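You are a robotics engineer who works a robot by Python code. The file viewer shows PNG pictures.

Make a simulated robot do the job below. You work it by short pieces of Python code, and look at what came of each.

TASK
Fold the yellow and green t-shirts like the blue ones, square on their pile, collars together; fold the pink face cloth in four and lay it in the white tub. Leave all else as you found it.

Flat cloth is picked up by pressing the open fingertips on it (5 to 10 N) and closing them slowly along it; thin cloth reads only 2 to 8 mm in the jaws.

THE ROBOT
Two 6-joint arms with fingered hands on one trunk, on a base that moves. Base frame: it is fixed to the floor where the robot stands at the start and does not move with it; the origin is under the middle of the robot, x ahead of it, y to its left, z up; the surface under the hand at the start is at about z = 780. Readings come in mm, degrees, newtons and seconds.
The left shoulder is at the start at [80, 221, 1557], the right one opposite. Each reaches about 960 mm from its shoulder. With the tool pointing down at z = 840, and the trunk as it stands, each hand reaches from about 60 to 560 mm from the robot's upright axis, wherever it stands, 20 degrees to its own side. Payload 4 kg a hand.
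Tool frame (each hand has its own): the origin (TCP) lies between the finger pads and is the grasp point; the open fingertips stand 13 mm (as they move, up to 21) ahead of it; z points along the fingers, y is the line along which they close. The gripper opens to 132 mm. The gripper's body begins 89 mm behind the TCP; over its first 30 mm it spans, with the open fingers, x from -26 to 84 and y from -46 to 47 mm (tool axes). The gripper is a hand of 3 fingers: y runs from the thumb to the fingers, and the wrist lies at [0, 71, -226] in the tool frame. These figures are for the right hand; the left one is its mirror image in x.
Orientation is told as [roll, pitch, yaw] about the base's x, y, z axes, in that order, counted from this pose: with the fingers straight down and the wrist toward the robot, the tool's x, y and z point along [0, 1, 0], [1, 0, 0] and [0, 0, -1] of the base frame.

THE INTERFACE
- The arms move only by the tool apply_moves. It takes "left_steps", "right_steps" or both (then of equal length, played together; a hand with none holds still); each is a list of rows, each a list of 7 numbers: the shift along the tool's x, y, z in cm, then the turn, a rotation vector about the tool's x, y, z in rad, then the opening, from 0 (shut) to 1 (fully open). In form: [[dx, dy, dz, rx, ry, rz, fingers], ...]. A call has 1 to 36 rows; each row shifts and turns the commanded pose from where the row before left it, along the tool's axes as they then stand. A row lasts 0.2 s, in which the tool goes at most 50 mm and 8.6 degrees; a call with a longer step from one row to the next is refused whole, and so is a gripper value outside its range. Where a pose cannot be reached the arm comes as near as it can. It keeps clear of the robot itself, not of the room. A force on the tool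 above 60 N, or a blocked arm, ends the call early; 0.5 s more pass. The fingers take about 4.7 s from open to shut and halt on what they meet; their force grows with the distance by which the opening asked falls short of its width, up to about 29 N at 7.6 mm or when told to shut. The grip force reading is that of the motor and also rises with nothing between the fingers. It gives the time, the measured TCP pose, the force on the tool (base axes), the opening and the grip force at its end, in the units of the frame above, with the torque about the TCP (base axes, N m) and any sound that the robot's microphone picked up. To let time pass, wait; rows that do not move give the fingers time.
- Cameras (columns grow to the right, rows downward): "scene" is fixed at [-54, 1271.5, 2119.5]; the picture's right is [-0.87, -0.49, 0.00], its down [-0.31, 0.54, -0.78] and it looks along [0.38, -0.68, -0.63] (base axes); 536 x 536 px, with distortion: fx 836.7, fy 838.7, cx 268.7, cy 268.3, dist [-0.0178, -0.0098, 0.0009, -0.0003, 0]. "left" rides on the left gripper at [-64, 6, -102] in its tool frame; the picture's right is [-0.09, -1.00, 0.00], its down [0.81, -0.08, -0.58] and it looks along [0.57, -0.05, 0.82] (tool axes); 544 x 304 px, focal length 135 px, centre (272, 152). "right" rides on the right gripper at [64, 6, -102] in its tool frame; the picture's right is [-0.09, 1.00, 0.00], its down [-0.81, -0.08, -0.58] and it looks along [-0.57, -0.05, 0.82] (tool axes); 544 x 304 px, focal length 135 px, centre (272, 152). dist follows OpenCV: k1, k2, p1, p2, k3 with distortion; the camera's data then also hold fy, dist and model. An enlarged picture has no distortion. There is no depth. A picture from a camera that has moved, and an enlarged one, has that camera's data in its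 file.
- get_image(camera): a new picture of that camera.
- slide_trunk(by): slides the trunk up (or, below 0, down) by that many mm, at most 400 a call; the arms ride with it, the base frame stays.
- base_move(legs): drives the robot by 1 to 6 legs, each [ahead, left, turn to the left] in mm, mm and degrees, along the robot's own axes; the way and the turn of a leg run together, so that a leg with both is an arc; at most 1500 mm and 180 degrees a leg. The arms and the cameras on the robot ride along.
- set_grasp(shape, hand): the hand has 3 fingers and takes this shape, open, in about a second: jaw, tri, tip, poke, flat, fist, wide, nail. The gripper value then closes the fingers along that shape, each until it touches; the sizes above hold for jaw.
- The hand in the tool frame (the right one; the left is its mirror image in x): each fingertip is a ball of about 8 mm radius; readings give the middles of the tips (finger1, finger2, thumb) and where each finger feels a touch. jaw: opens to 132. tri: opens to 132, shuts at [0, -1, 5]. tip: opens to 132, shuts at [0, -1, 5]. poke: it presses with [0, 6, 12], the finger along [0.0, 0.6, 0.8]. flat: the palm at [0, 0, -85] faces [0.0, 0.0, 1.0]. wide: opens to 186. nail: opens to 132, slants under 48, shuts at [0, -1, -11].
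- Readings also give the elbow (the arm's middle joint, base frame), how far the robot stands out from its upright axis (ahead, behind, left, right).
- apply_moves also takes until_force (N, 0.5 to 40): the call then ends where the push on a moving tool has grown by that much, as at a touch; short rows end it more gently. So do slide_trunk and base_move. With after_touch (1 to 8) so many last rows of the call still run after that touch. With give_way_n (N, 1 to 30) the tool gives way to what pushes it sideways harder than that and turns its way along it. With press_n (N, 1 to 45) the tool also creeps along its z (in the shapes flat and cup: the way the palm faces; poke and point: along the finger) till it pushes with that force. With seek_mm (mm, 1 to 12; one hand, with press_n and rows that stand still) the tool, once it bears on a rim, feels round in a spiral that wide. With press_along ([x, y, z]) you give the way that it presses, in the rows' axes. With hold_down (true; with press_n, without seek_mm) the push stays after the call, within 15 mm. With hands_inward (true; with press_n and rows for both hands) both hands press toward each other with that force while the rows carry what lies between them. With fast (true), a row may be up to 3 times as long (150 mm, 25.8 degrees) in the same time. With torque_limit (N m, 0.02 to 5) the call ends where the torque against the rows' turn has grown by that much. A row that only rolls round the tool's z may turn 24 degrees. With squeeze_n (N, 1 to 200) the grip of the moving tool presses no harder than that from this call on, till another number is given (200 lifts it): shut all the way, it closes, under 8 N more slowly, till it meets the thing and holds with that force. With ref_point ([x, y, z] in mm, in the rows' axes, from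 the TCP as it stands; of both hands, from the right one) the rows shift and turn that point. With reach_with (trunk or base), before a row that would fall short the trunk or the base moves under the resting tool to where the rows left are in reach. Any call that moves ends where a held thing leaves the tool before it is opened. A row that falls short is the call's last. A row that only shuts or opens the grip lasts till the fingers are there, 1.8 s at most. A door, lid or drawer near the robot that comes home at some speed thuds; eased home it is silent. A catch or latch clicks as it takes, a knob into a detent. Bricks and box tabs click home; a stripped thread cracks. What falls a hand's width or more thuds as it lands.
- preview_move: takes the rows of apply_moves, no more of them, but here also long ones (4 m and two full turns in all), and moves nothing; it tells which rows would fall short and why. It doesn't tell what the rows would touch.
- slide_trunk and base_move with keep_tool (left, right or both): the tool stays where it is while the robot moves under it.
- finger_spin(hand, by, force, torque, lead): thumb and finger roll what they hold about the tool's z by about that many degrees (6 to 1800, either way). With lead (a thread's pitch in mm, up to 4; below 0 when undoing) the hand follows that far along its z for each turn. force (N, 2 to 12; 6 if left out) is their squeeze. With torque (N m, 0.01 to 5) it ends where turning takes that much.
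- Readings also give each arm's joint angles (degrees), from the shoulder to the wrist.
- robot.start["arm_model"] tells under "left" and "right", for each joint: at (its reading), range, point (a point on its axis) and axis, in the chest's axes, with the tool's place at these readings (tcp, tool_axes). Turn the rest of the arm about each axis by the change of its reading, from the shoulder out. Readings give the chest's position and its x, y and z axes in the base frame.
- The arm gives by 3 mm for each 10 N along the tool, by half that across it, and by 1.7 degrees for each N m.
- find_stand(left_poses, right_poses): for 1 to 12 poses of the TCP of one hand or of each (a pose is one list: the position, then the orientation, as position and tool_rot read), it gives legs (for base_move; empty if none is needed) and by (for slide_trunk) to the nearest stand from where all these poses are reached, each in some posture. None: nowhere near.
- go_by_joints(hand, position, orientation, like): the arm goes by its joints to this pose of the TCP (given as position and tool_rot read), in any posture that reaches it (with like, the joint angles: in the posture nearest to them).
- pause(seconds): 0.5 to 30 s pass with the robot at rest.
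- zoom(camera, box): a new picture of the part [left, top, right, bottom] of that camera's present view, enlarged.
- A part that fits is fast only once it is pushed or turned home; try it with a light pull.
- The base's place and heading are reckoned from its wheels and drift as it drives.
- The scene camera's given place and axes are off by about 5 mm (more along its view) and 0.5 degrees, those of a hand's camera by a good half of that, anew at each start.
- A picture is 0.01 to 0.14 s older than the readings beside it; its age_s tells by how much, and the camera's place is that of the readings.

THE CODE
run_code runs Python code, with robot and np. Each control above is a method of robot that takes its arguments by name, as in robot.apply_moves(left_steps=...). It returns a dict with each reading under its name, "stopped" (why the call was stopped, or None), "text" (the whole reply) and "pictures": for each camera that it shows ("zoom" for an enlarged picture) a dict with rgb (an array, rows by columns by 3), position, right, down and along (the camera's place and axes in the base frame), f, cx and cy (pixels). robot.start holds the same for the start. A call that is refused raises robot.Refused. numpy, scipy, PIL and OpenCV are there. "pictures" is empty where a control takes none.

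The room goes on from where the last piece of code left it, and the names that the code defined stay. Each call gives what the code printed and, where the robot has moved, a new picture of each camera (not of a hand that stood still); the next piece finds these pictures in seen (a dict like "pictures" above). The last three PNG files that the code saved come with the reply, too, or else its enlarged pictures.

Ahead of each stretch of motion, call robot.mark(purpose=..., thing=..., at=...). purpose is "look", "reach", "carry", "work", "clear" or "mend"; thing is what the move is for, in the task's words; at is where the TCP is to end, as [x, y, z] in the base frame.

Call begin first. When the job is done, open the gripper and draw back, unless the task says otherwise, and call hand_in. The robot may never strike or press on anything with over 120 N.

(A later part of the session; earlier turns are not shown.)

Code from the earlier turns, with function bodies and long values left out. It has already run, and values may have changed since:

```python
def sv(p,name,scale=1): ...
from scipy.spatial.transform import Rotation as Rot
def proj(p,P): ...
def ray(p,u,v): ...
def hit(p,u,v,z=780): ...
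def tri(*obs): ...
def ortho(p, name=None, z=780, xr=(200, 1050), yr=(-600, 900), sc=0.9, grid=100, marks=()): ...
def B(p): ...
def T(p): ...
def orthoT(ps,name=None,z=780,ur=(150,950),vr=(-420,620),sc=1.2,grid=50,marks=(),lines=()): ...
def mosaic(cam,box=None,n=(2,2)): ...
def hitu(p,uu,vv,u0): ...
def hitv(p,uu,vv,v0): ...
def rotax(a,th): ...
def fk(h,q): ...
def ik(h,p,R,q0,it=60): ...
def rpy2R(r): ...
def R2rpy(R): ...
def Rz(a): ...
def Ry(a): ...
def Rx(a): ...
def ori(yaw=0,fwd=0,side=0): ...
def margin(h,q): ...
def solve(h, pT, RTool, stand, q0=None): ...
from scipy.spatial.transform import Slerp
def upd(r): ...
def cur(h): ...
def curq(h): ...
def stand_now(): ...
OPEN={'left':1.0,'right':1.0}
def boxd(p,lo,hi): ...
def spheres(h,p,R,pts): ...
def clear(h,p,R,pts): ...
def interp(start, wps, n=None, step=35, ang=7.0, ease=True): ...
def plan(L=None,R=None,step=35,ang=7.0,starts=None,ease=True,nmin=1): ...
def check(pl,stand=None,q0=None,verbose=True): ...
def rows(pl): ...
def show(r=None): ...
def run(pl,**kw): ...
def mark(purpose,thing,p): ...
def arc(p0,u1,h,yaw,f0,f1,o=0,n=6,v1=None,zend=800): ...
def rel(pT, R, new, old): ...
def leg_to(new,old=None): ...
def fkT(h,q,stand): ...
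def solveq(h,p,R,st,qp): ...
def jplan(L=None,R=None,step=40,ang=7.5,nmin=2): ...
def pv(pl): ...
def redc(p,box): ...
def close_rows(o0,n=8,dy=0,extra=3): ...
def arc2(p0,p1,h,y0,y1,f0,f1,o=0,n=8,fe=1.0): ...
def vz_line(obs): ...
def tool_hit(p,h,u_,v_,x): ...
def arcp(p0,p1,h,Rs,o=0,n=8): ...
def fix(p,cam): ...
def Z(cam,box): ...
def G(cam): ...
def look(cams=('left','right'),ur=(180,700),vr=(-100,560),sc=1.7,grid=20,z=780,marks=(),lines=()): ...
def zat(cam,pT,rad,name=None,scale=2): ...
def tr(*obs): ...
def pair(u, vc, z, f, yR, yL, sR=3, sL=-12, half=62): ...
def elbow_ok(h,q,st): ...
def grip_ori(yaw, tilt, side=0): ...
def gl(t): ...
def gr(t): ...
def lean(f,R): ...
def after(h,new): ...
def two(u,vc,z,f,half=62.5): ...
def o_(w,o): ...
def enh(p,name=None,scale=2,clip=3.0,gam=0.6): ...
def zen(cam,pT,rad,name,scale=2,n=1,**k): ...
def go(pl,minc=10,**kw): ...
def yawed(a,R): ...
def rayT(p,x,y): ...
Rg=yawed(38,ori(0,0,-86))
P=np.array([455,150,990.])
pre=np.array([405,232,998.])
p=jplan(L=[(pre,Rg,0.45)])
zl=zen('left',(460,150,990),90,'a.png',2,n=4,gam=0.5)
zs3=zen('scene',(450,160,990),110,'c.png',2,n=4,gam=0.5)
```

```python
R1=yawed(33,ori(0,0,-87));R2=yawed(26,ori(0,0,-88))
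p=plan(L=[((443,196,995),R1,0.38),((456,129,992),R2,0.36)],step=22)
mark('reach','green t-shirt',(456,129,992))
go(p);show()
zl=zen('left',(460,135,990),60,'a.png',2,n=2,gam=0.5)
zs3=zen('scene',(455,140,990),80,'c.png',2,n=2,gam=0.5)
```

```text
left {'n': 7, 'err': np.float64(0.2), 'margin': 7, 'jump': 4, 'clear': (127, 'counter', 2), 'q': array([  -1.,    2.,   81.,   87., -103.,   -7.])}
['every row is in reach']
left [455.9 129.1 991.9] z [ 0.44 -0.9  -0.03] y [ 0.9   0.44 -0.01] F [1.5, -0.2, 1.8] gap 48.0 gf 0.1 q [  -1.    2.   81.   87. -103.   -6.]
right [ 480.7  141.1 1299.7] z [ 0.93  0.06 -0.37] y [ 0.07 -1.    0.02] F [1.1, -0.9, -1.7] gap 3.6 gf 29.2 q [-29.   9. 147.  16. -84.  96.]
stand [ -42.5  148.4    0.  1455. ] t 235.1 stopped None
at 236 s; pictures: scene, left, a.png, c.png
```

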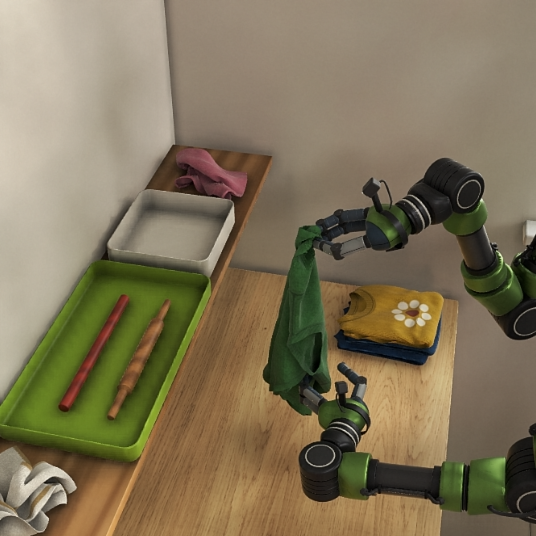

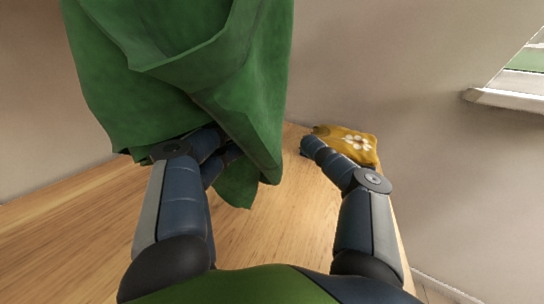

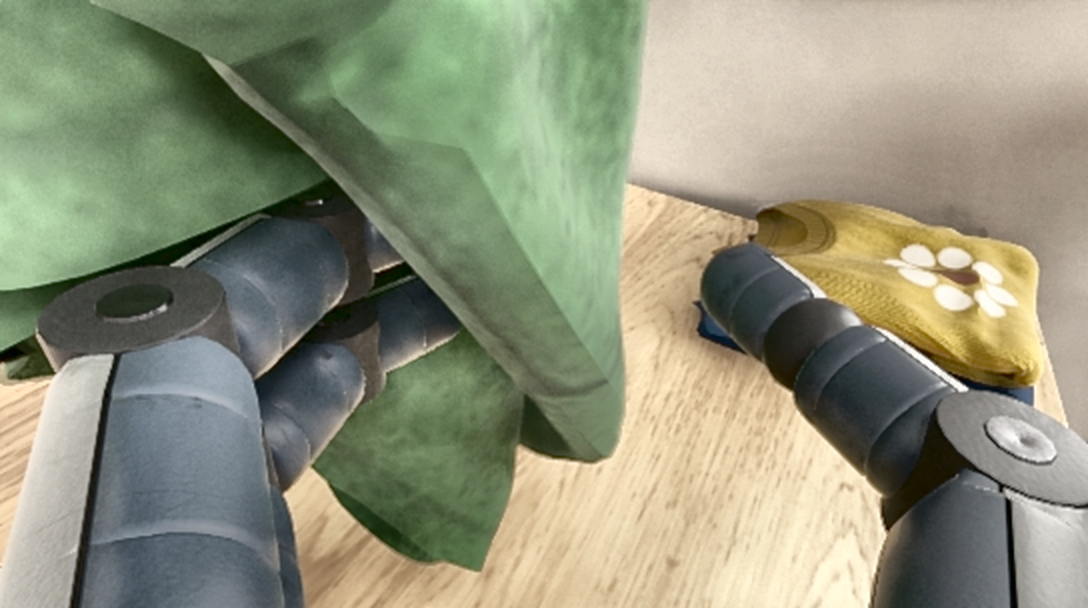

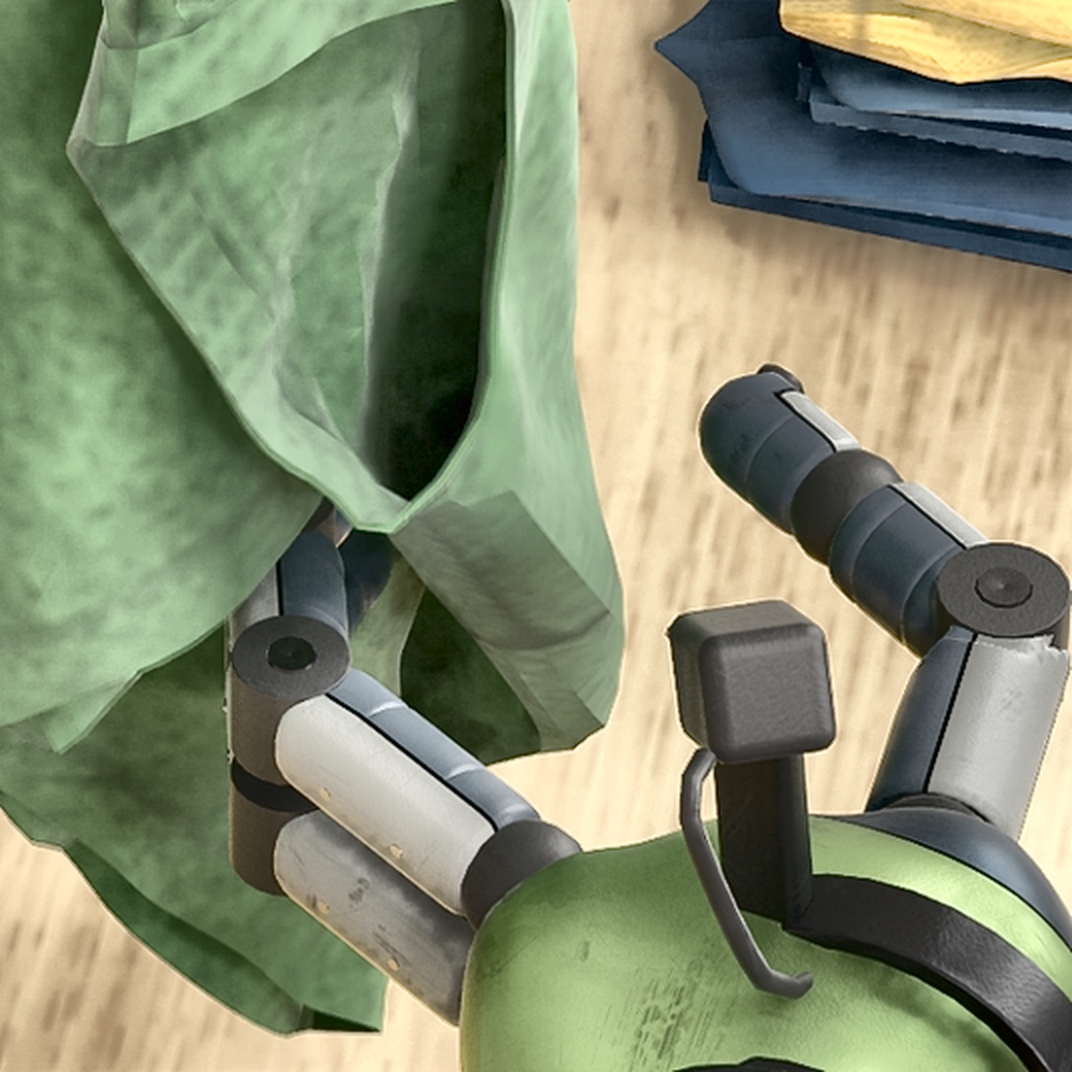

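```python
rw=[[0,0.03,0.05,0,0,0,float(0.36*(1-(i+1)/8))] for i in range(8)]+[[0,0,0,0,0,0,0]]*2
r=upd(robot.apply_moves(left_steps=rw));OPEN['left']=0;show();print(r['left_fingertips'])
zl=zen('left',(460,130,990),60,'a.png',2,n=2,gam=0.5)
zs3=zen('scene',(455,140,990),80,'c.png',2,n=2,gam=0.5)
```

```text
left [460.  126.6 991.4] z [ 0.44 -0.9  -0.03] y [ 0.9   0.44 -0.01] F [1.4, -0.2, 2.2] gap 10.2 gf 29.1 q [  -1.    2.   80.   87. -103.   -6.]
right [ 480.9  141.2 1299.6] z [ 0.93  0.06 -0.37] y [ 0.07 -1.    0.02] F [1.0, -1.1, -1.6] gap 3.6 gf 29.3 q [-29.   9. 147.  16. -84.  96.]
stand [ -42.5  148.4    0.  1455. ] t 239.5 stopped None
[[-12.2, 8.3, 1.7], [11.9, 7.0, 2.3], [0.5, -4.2, -0.8]]
at 240 s; pictures: scene, left, a.png, c.png
```

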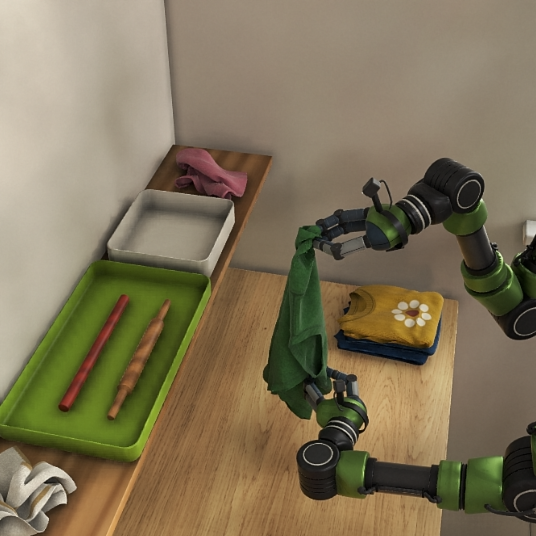

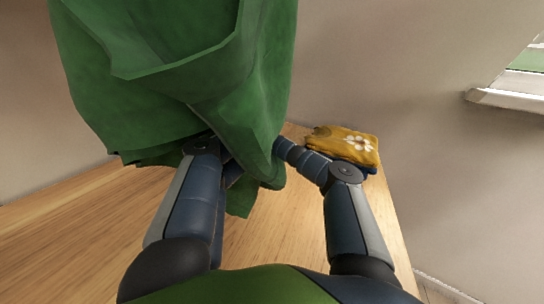

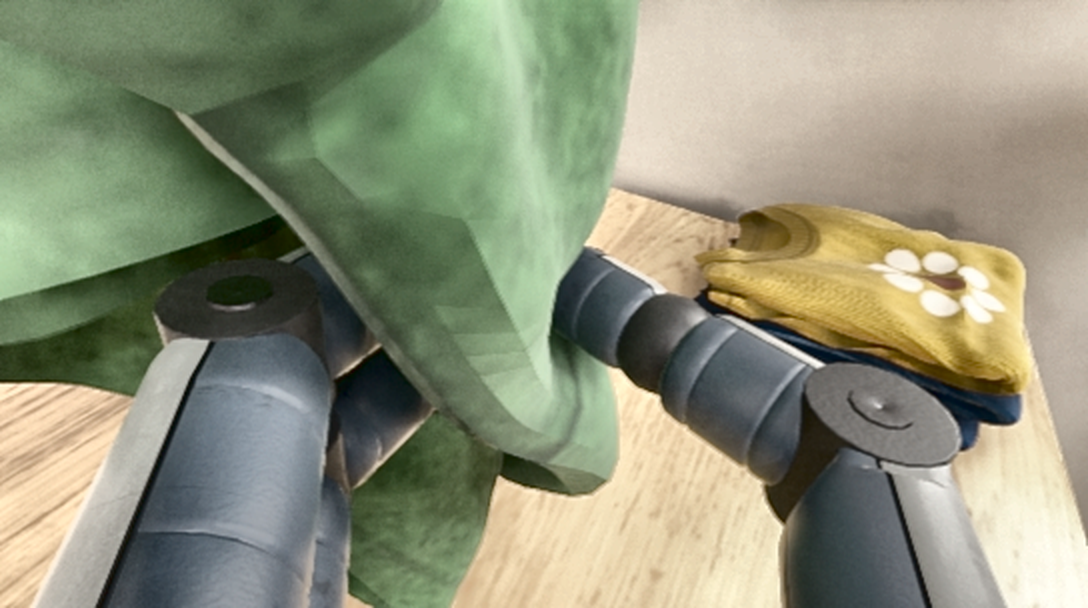

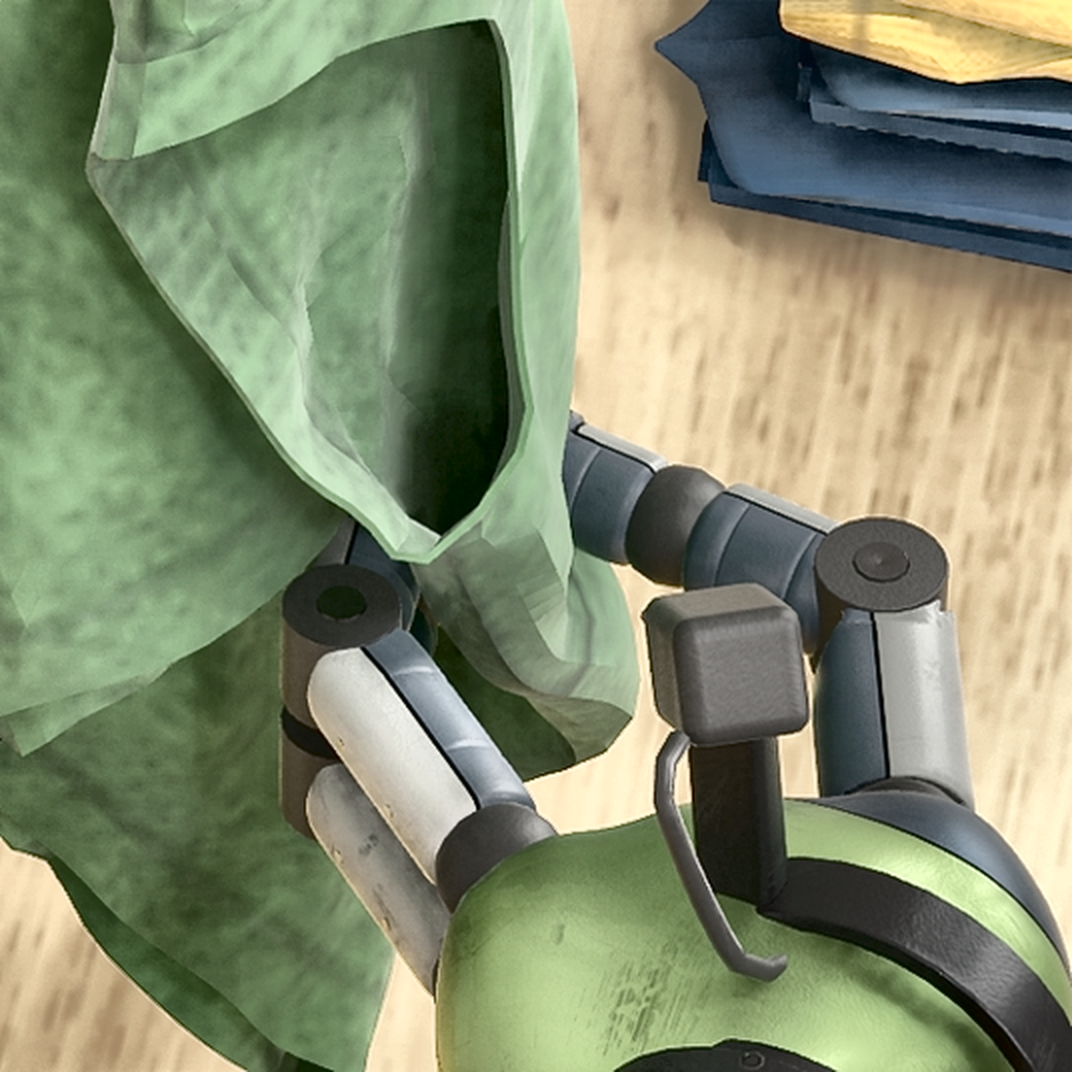

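```python
L0,RL0=cur('left');R0_,RR0=cur('right')
RLe=ori(10,62,-8)
sl=Slerp([0,1],Rot.from_matrix([RL0,RLe]))
Lw=[((480,215,1070),sl(0.35).as_matrix(),0),((515,285,1175),sl(0.72).as_matrix(),0),((540,315,1262),RLe,0)]
Rw=[((497,105,1302),yawed(4,RR0),0),((520,50,1292),yawed(10,RR0),0),((535,10,1278),yawed(14,RR0),0)]
p=plan(L=Lw,R=Rw,step=28)
rs=check(p);pv(p)
print(np.round(np.linalg.norm(p['left'][0]-p['right'][0],axis=1)))
```

```text
left {'n': 14, 'err': np.float64(138.3), 'margin': 0, 'jump': 8, 'clear': (160, 'counter', 0), 'q': array([  -2.,   22.,  139.,   19., -115.,   27.])}
right {'n': 14, 'err': np.float64(0.2), 'margin': 1, 'jump': 4, 'clear': (193, 'pile', 14), 'q': array([  8.,  11., 137.,  62., -94.,  74.])}
arm-arm 180
['left hand would fall short: row 10, 11, 12, 13, 14 (row 10: joint 5 at its end (1 is at the shoulder); short by 28.0 mm and 6.0 degrees; the last pose is in reach with the trunk moved by 100.0 mm; with reach_with the robot looks for a place from which the rows are in reach)', 'right hand would fall short: row 2 (row 2: joint 3 at its end (1 is at the shoulder); short by 8.0 mm and 1.0 degrees; another posture of the arm reaches the last pose; with reach_with the robot looks for a place from which the rows are in reach)']
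[309. 302. 288. 275. 265. 257. 252. 250. 251. 256. 263. 272. 284. 298.
 305.]
at 240 s; pictures: scene
```

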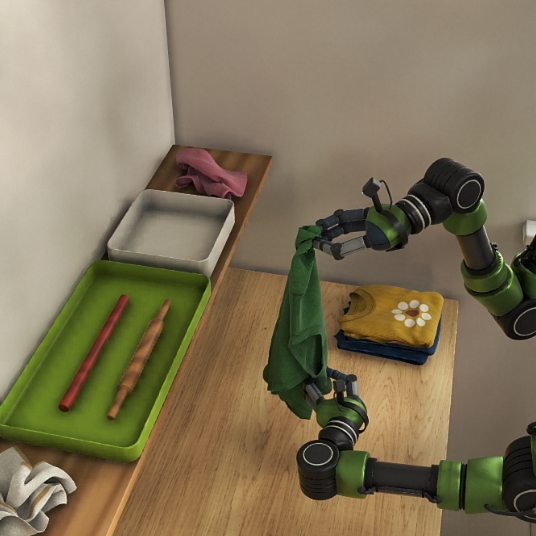

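```python
st2=(-42.5,148.4,0,1580);dz=np.array([0,0,125.])
starts={'left':(L0+dz,RL0,0),'right':(R0_+dz,RR0,0)}
for RLe,PL in [(ori(10,62,-8),(540,315,1262)),(ori(15,72,-8),(545,315,1262)),(ori(25,70,-8),(560,315,1255))]:
    sl=Slerp([0,1],Rot.from_matrix([RL0,RLe]))
    Lw=[((490,200,1150),sl(0.35).as_matrix(),0),((520,270,1205),sl(0.72).as_matrix(),0),(PL,RLe,0)]
    Rw=[((505,100,1400),yawed(4,RR0),0),((528,45,1340),yawed(10,RR0),0),((PL[0]-5,10,1278),yawed(14,RR0),0)]
    p=plan(L=Lw,R=Rw,step=28,starts=starts)
    rs=check(p,stand=st2,q0={'left':curq('left'),'right':curq('right')})
    print(np.round(np.linalg.norm(p['left'][0]-p['right'][0],axis=1)))
```

```text
left {'n': 13, 'err': np.float64(0.0), 'margin': 4, 'jump': 7, 'clear': (180, 'tray', 9), 'q': array([  -3.,    5.,  130.,   14., -111.,   19.])}
right {'n': 13, 'err': np.float64(0.1), 'margin': 1, 'jump': 5, 'clear': (194, 'tub', 13), 'q': array([  8.,  -3., 127.,  63., -83.,  53.])}
arm-arm 182
[309. 304. 294. 284. 275. 268. 262. 258. 258. 262. 269. 281. 296. 305.]
left {'n': 13, 'err': np.float64(0.0), 'margin': 12, 'jump': 8, 'clear': (182, 'tray', 11), 'q': array([ -3.,  -2., 131.,  15., -95.,  20.])}
right {'n': 13, 'err': np.float64(0.1), 'margin': 1, 'jump': 5, 'clear': (190, 'tub', 13), 'q': array([  8.,  -2., 126.,  63., -83.,  53.])}
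arm-arm 187
[309. 304. 294. 284. 275. 268. 262. 258. 258. 262. 269. 281. 296. 305.]
left {'n': 12, 'err': np.float64(0.0), 'margin': 12, 'jump': 8, 'clear': (168, 'tray', 12), 'q': array([ -1.,   0., 128.,  22., -93.,  26.])}
right {'n': 12, 'err': np.float64(0.2), 'margin': 1, 'jump': 5, 'clear': (176, 'tub', 12), 'q': array([  8.,  -0., 124.,  63., -82.,  52.])}
arm-arm 189
[309. 304. 293. 282. 272. 265. 259. 257. 260. 268. 279. 296. 306.]
at 240 s; pictures: none, as the robot has not moved
```

```python
mark('work','green t-shirt',(545,315,1262))
r=upd(robot.slide_trunk(by=125));show()
RLe=ori(15,70,-8);PL=(545,315,1262)
L0,RL0=cur('left');R0_,RR0=cur('right')
sl=Slerp([0,1],Rot.from_matrix([RL0,RLe]))
Lw=[((490,200,1150),sl(0.35).as_matrix(),0),((520,270,1205),sl(0.72).as_matrix(),0),(PL,RLe,0)]
Rw=[((512,100,1395),yawed(4,RR0),0),((530,45,1338),yawed(10,RR0),0),((540,10,1278),yawed(14,RR0),0)]
p=plan(L=Lw,R=Rw,step=25)
go(p);show()
zs3=zen('scene',(540,160,1060),320,'a.png',2,n=2,gam=0.55)
```

```text
left [ 459.8  126.  1116.3] z [ 0.44 -0.9  -0.03] y [ 0.9   0.44 -0.01] F [1.3, -0.2, 1.4] gap 10.2 gf 28.6 q [  -1.    2.   80.   87. -102.   -6.]
right [ 480.8  141.5 1423.9] z [ 0.93  0.06 -0.37] y [ 0.07 -1.    0.02] F [1.8, -1.0, -2.7] gap 3.6 gf 29.3 q [-29.   9. 147.  16. -84.  96.]
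stand [ -42.5  148.4    0.  1579.8] t 242.0 stopped None
left {'n': 13, 'err': np.float64(0.0), 'margin': 13, 'jump': 7, 'clear': (182, 'tray', 11), 'q': array([ -3.,  -0., 131.,  15., -98.,  20.])}
right {'n': 13, 'err': np.float64(0.2), 'margin': 1, 'jump': 5, 'clear': (190, 'tub', 13), 'q': array([  8.,  -2., 126.,  63., -83.,  53.])}
arm-arm 185
['every row is in reach']
left [ 544.3  314.8 1263.4] z [ 0.94 -0.05 -0.34] y [0.33 0.38 0.86] F [-0.9, 0.2, 0.8] gap 10.2 gf 29.1 q [ -3.  -0. 132.  15. -98.  20.]
right [ 539.     9.6 1278.7] z [ 0.89  0.27 -0.37] y [ 0.3  -0.95  0.02] F [1.0, -0.1, -0.8] gap 3.6 gf 29.0 q [  8.  -3. 127.  63. -82.  53.]
stand [ -42.5  148.4    0.  1579.8] t 245.5 stopped None
at 246 s; pictures: scene, right, left, a.png
```

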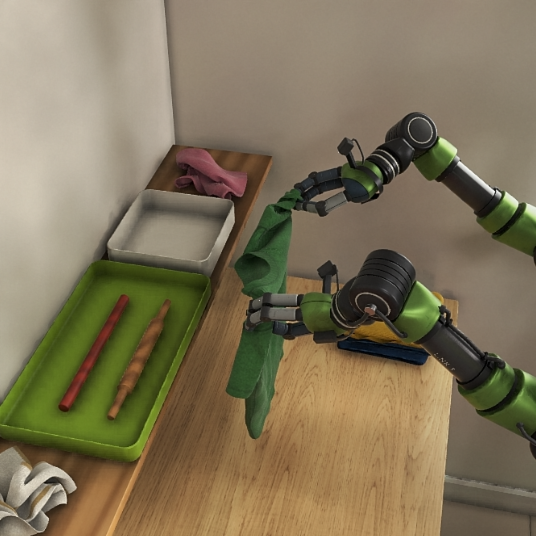

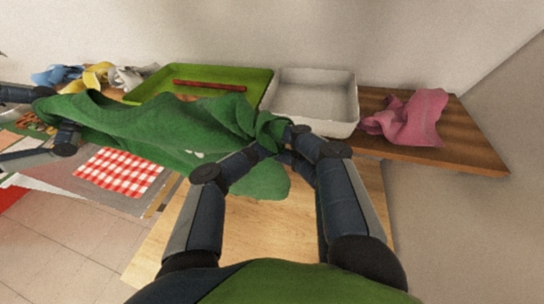

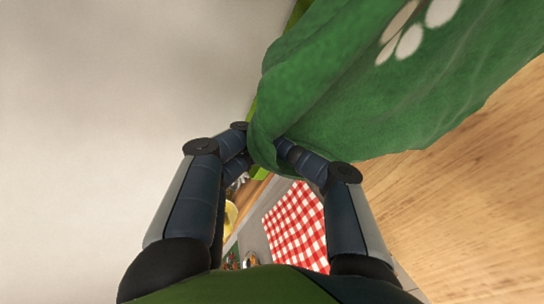

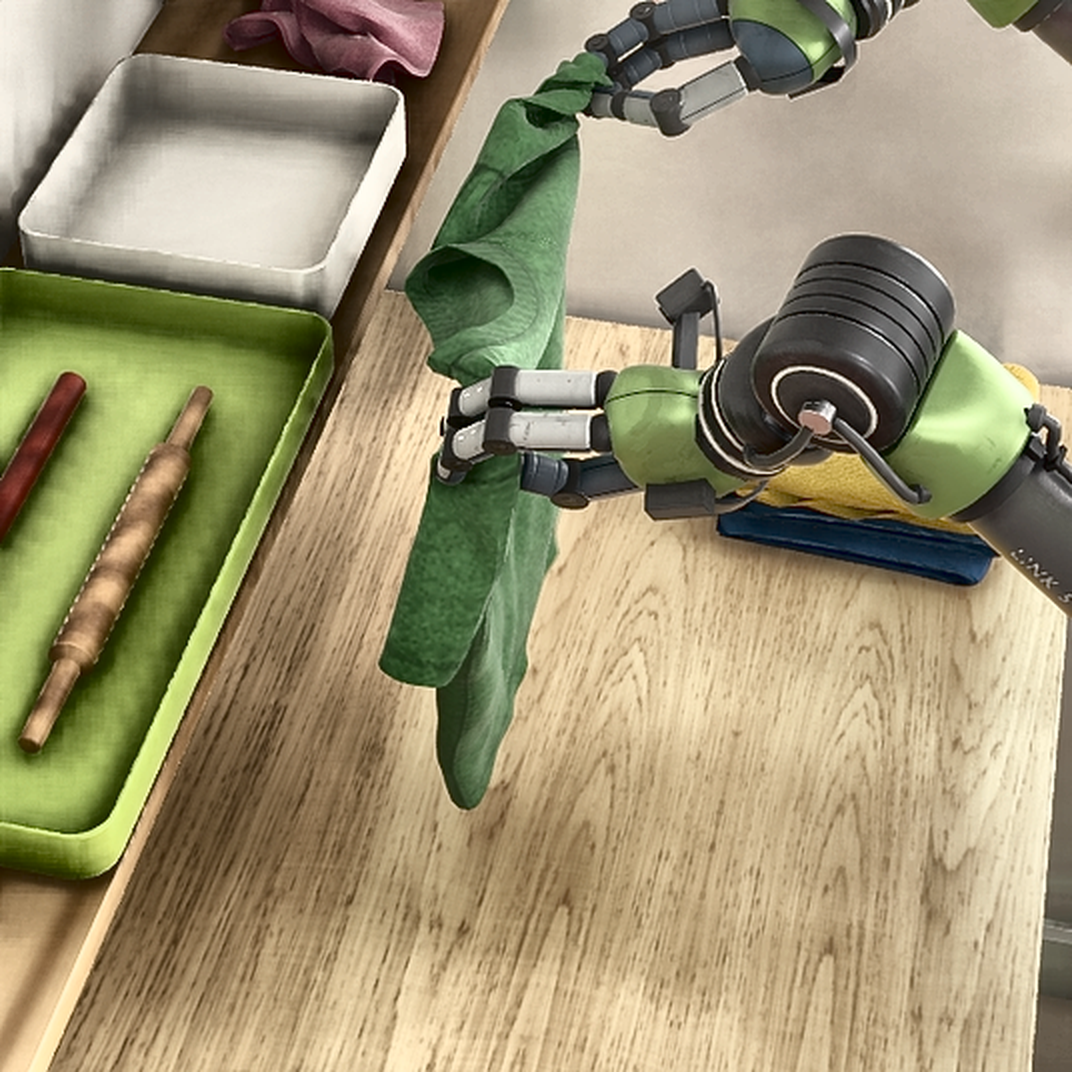

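```python
zs1=zen('scene',(555,90,1240),130,'a.png',2,n=4,gam=0.5)
zr=Z('right',(30,60,330,228));zr['s']=2;enh(zr,'b.png',2,gam=0.5)
zl=Z('left',(230,0,544,176));zl['s']=2;enh(zl,'c.png',2,gam=0.5)
```

```text
at 247 s; pictures: a.png, b.png, c.png
```

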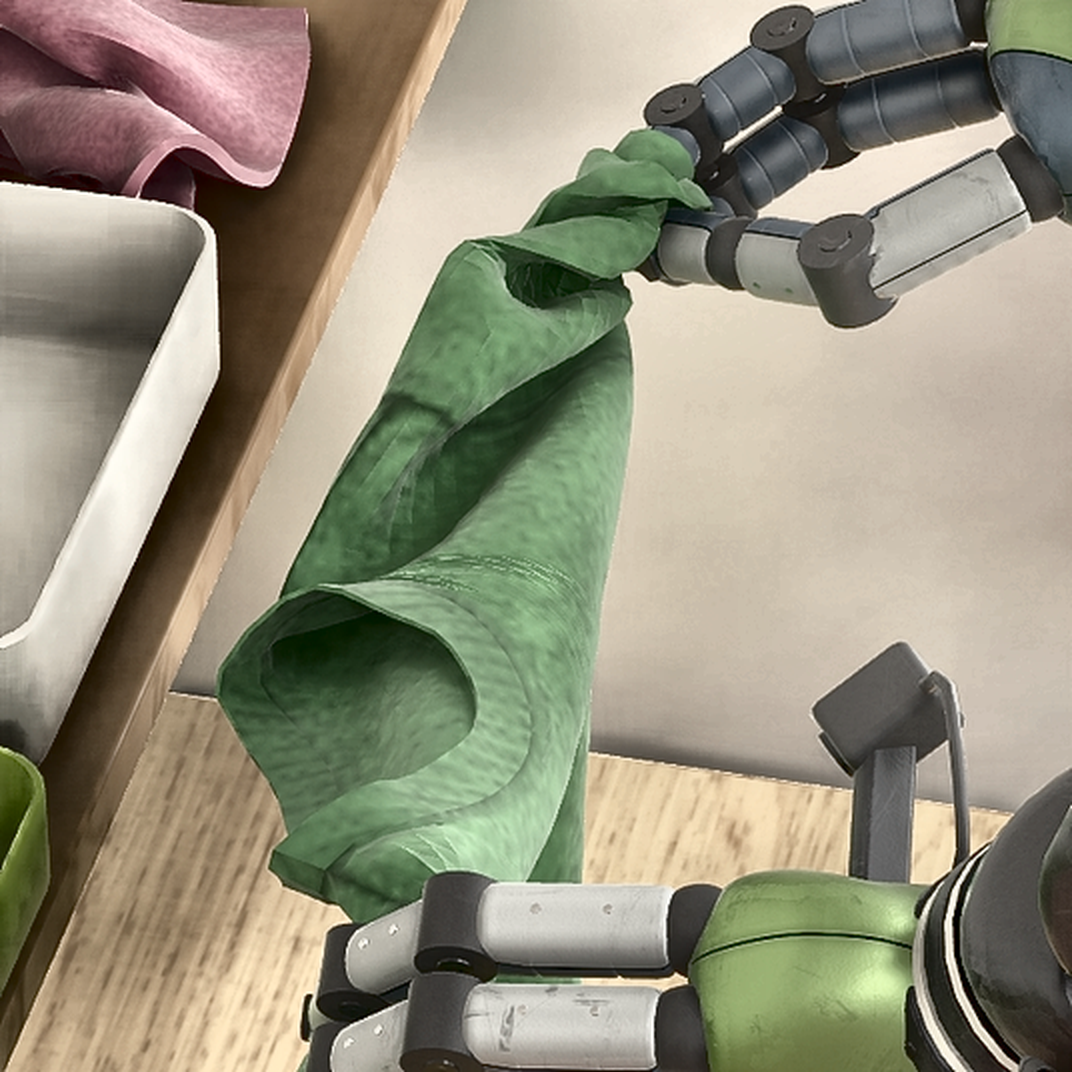

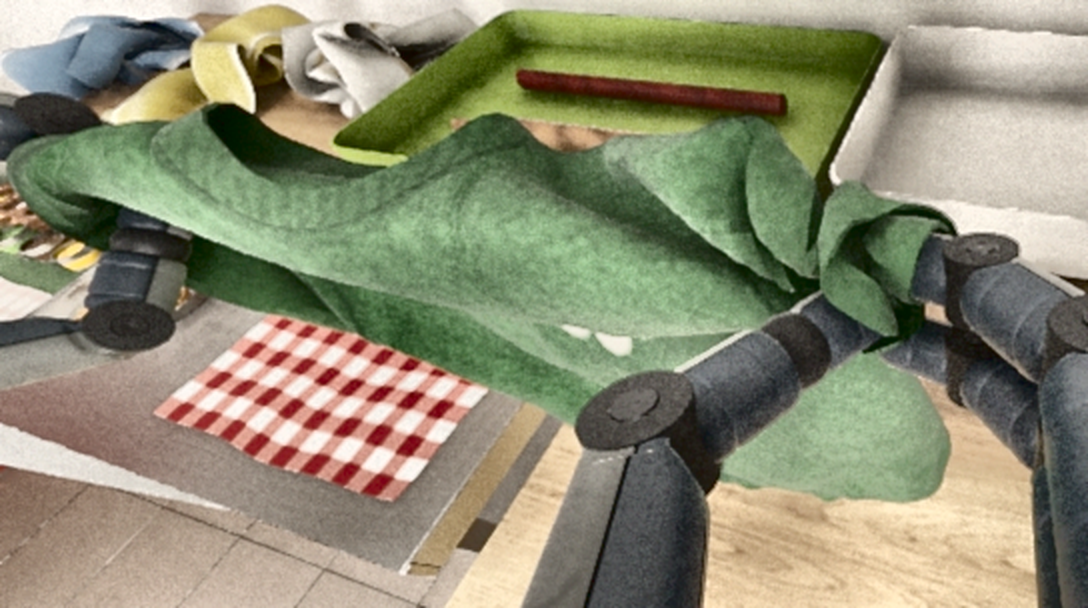

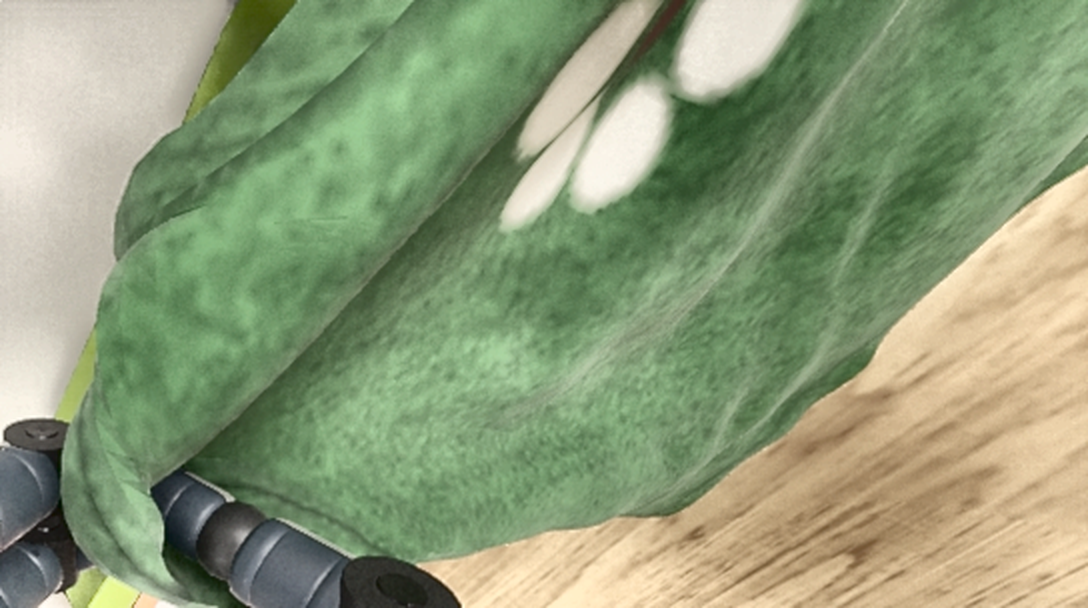

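```python
L0,RL0=cur('left');R0_,RR0=cur('right')
Rpre=yawed(-40,ori(0,0,84))
sl=Slerp([0,1],Rot.from_matrix([RR0,Rpre]))
Lw=[((530,280,1305),ori(15,74,-8),0),((515,240,1335),ori(15,77,-8),0)]
Rw=[((510,20,1190),sl(0.5).as_matrix(),0),((470,75,1105),Rpre,0)]
p=plan(L=Lw,R=Rw,step=28)
rs=check(p);pv(p)
print(np.round(np.linalg.norm(p['left'][0]-p['right'][0],axis=1)))
q=check(plan(R=[((505,185,1070),yawed(-26,ori(0,0,88)),0.36)],starts={'right':(np.array([470,75,1105.]),Rpre,0)}),q0={'right':rs['right']['q']})
```

```text
left {'n': 9, 'err': np.float64(0.1), 'margin': 7, 'jump': 2, 'clear': (186, 'tray', 0), 'q': array([ -19.,    1.,  140.,    4., -100.,   32.])}
right {'n': 9, 'err': np.float64(0.0), 'margin': 14, 'jump': 9, 'clear': (176, 'wallR', 5), 'q': array([  11.,   -4.,   87.,   84., -101.,   -3.])}
arm-arm 221
['every row is in reach']
[306. 300. 292. 287. 285. 285. 284. 284. 285. 287.]
right {'n': 5, 'err': np.float64(0.1), 'margin': 14, 'jump': 8, 'clear': (139, 'shelf', 5), 'q': array([  -3.,   13.,   58.,   85., -100.,  -18.])}
at 247 s; pictures: scene
```

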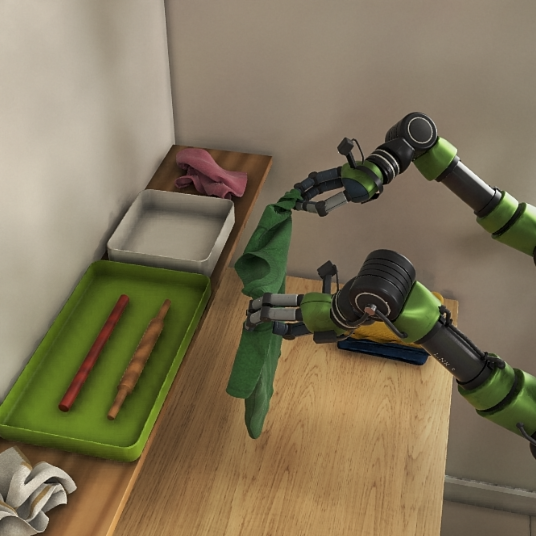

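```python
mark('work','green t-shirt',(470,75,1105))
go(p)
r=upd(robot.apply_moves(right_steps=[[0,0,0,0,0,0,0.42],[0,0,0,0,0,0,0.42]]));OPEN['right']=0.42;show()
zs1=zen('scene',(510,190,1080),280,'a.png',2,n=2,gam=0.5)
enh(G('right'),'b.png',2,gam=0.5)
```

```text
left {'n': 9, 'err': np.float64(0.1), 'margin': 7, 'jump': 2, 'clear': (186, 'tray', 0), 'q': array([ -19.,    1.,  140.,    4., -100.,   32.])}
right {'n': 9, 'err': np.float64(0.0), 'margin': 14, 'jump': 9, 'clear': (176, 'wallR', 5), 'q': array([  11.,   -4.,   87.,   84., -101.,   -3.])}
arm-arm 221
['every row is in reach']
left [ 515.5  239.8 1334.4] z [ 0.98 -0.03 -0.22] y [0.21 0.38 0.9 ] F [-1.2, 0.7, 0.7] gap 10.2 gf 29.0 q [-19.   1. 140.   3. -99.  32.]
right [ 470.8   73.8 1104.5] z [ 0.63  0.77 -0.1 ] y [ 0.77 -0.64  0.01] F [1.0, -0.5, -0.9] gap 56.1 gf 0.0 q [  12.   -4.   88.   84. -102.   -4.]
stand [ -42.5  148.4    0.  1579.8] t 250.8 stopped None
at 252 s; pictures: scene, right, left, a.png, b.png
```

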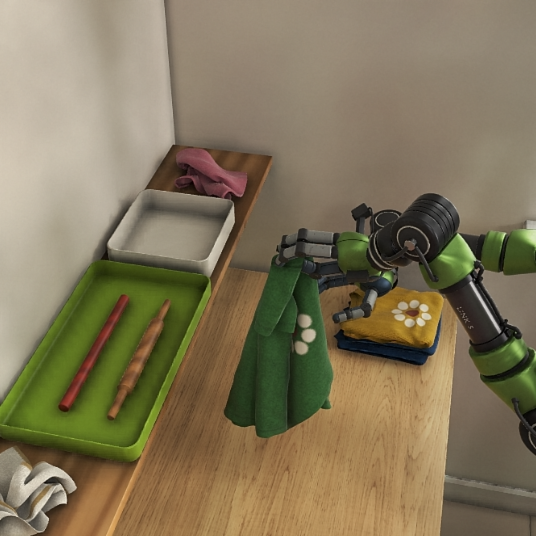

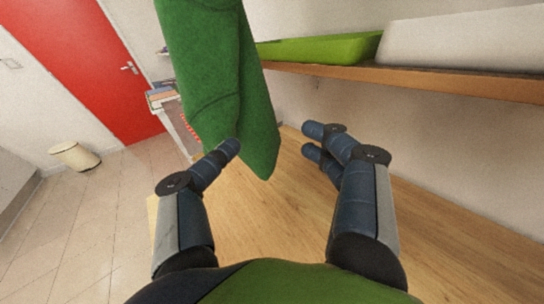

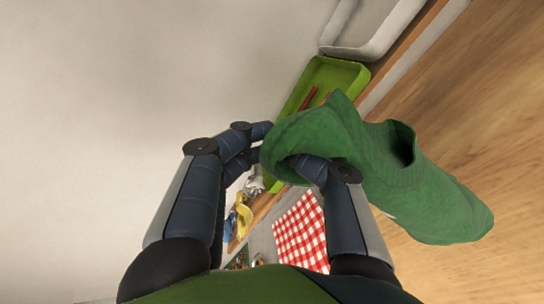

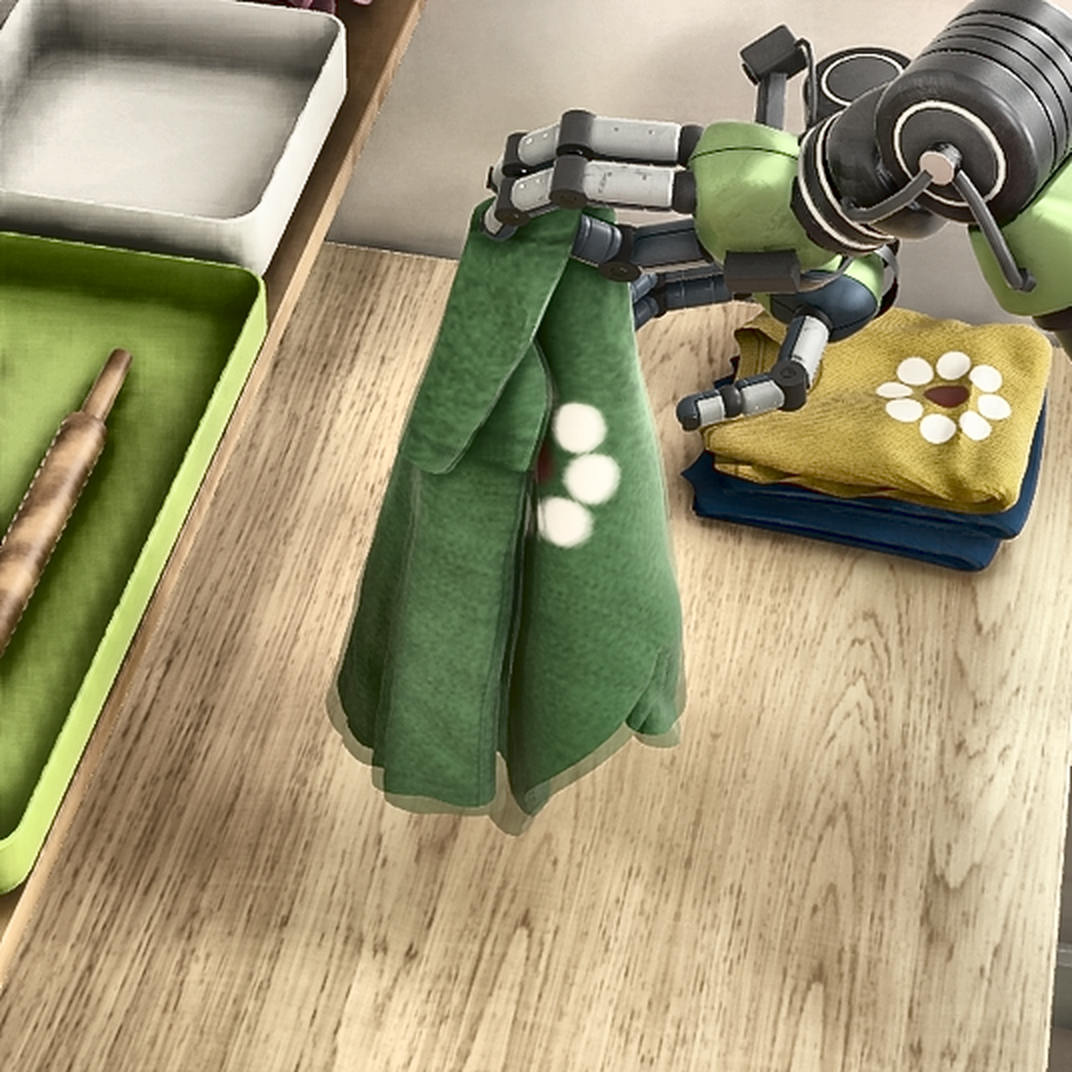

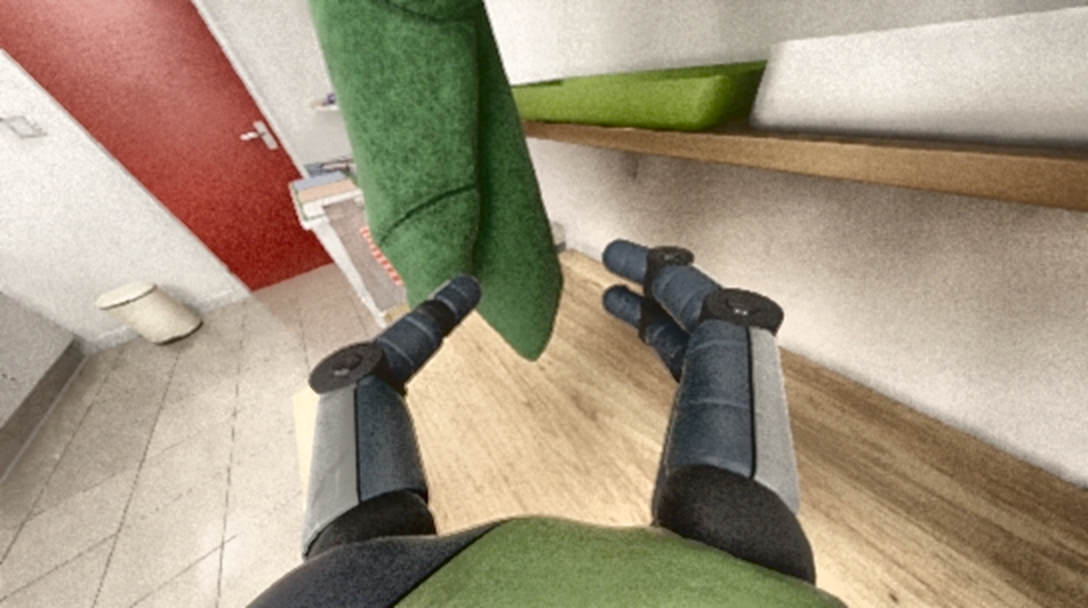

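```python
zr=Z('right',(130,0,330,190));zr['s']=2;enh(zr,'a.png',2,gam=0.5)
zl=Z('left',(300,80,520,260));zl['s']=2;enh(zl,'b.png',2,gam=0.5)
zs1=zen('scene',(490,190,1050),160,'c.png',2,n=2,gam=0.5)
```

```text
at 255 s; pictures: a.png, b.png, c.png
```

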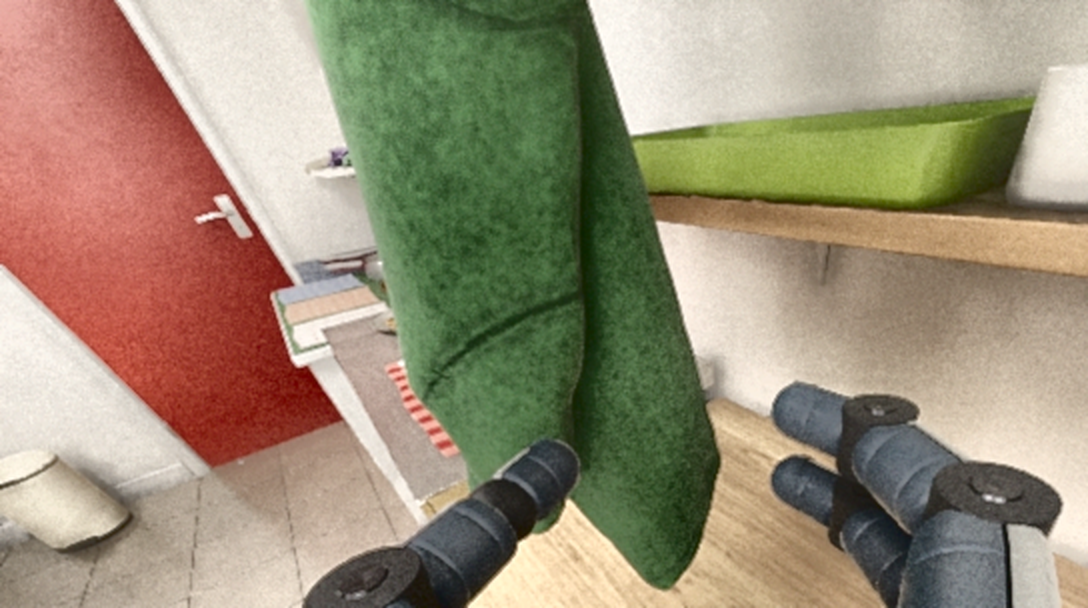

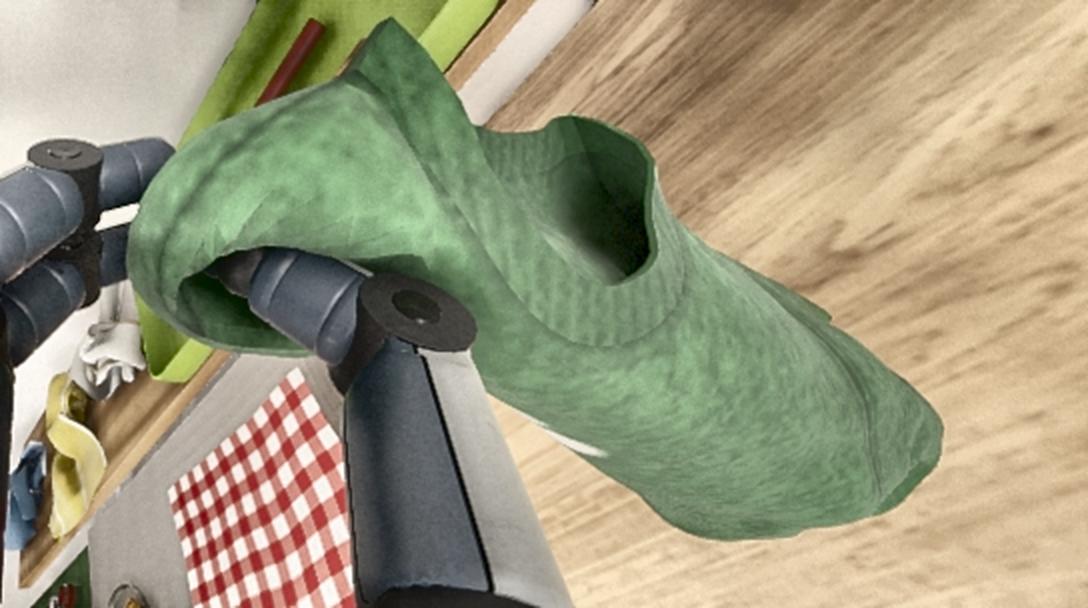

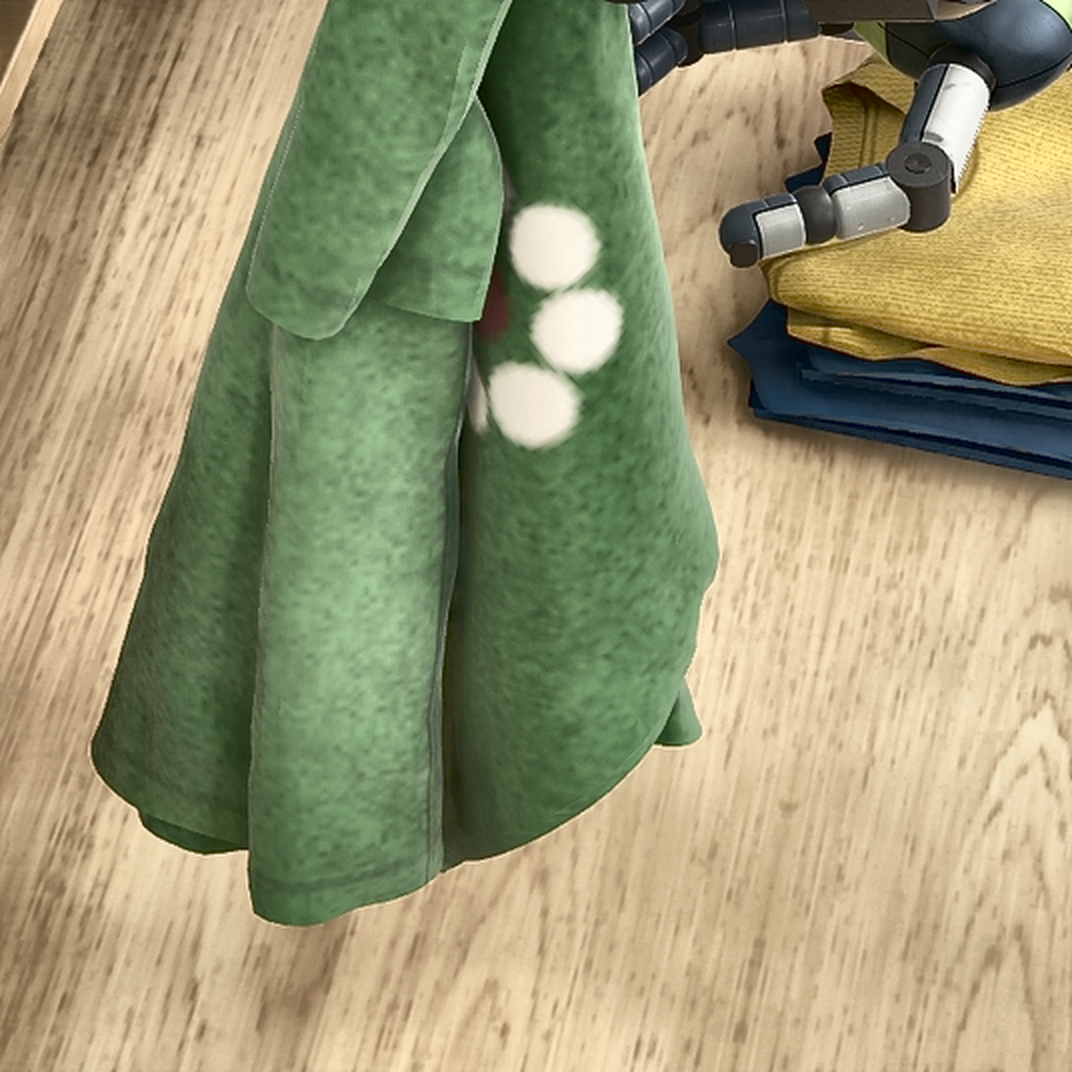

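```python
zl2=Z('left',(390,110,510,250));zl2['s']=2;enh(zl2,'b.png',2,gam=0.5)
zr=Z('right',(130,0,330,190));zr['s']=2;enh(zr,'a.png',2,gam=0.5)
tr((zr,582,298),(zl,785,295));tr((zr,425,390),(zl,878,505));tr((zr,425,390),(zs1,718,570));tr((zr,578,35),(zl,640,150));tr((zr,585,10),(zl,575,118))
for nm,(x,y) in dict(seamtop=(582,298),seammid=(500,330),seamlow=(425,390),neck=(578,40)).items():
    print(nm,[np.round(T(hitv(zr,x/2,y/2,v))) if False else np.round(hitv(zr,x/2,y/2,v)) for v in (150,170,190,210)])
```

```text
[ 494.  173. 1122.] [7.6 7.6]
[ 434.  213. 1093.] [1. 1.]
[ 433.  226. 1087.] [2.6 2.6]
[ 518.  165. 1199.] [1.1 1.1]
[ 530.  169. 1209.] [6.6 6.6]
seamtop [array([ 491.,  150., 1130.]), array([ 501.,  170., 1123.]), array([ 511.,  190., 1117.]), array([ 521.,  210., 1110.])]
seammid [array([ 458.,  150., 1128.]), array([ 464.,  170., 1121.]), array([ 470.,  190., 1115.]), array([ 476.,  210., 1108.])]
seamlow [array([ 429.,  150., 1118.]), array([ 431.,  170., 1110.]), array([ 433.,  190., 1102.]), array([ 434.,  210., 1094.])]
neck [array([ 507.,  150., 1196.]), array([ 520.,  170., 1198.]), array([ 532.,  190., 1201.]), array([ 544.,  210., 1203.])]
at 255 s; pictures: b.png, a.png
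```

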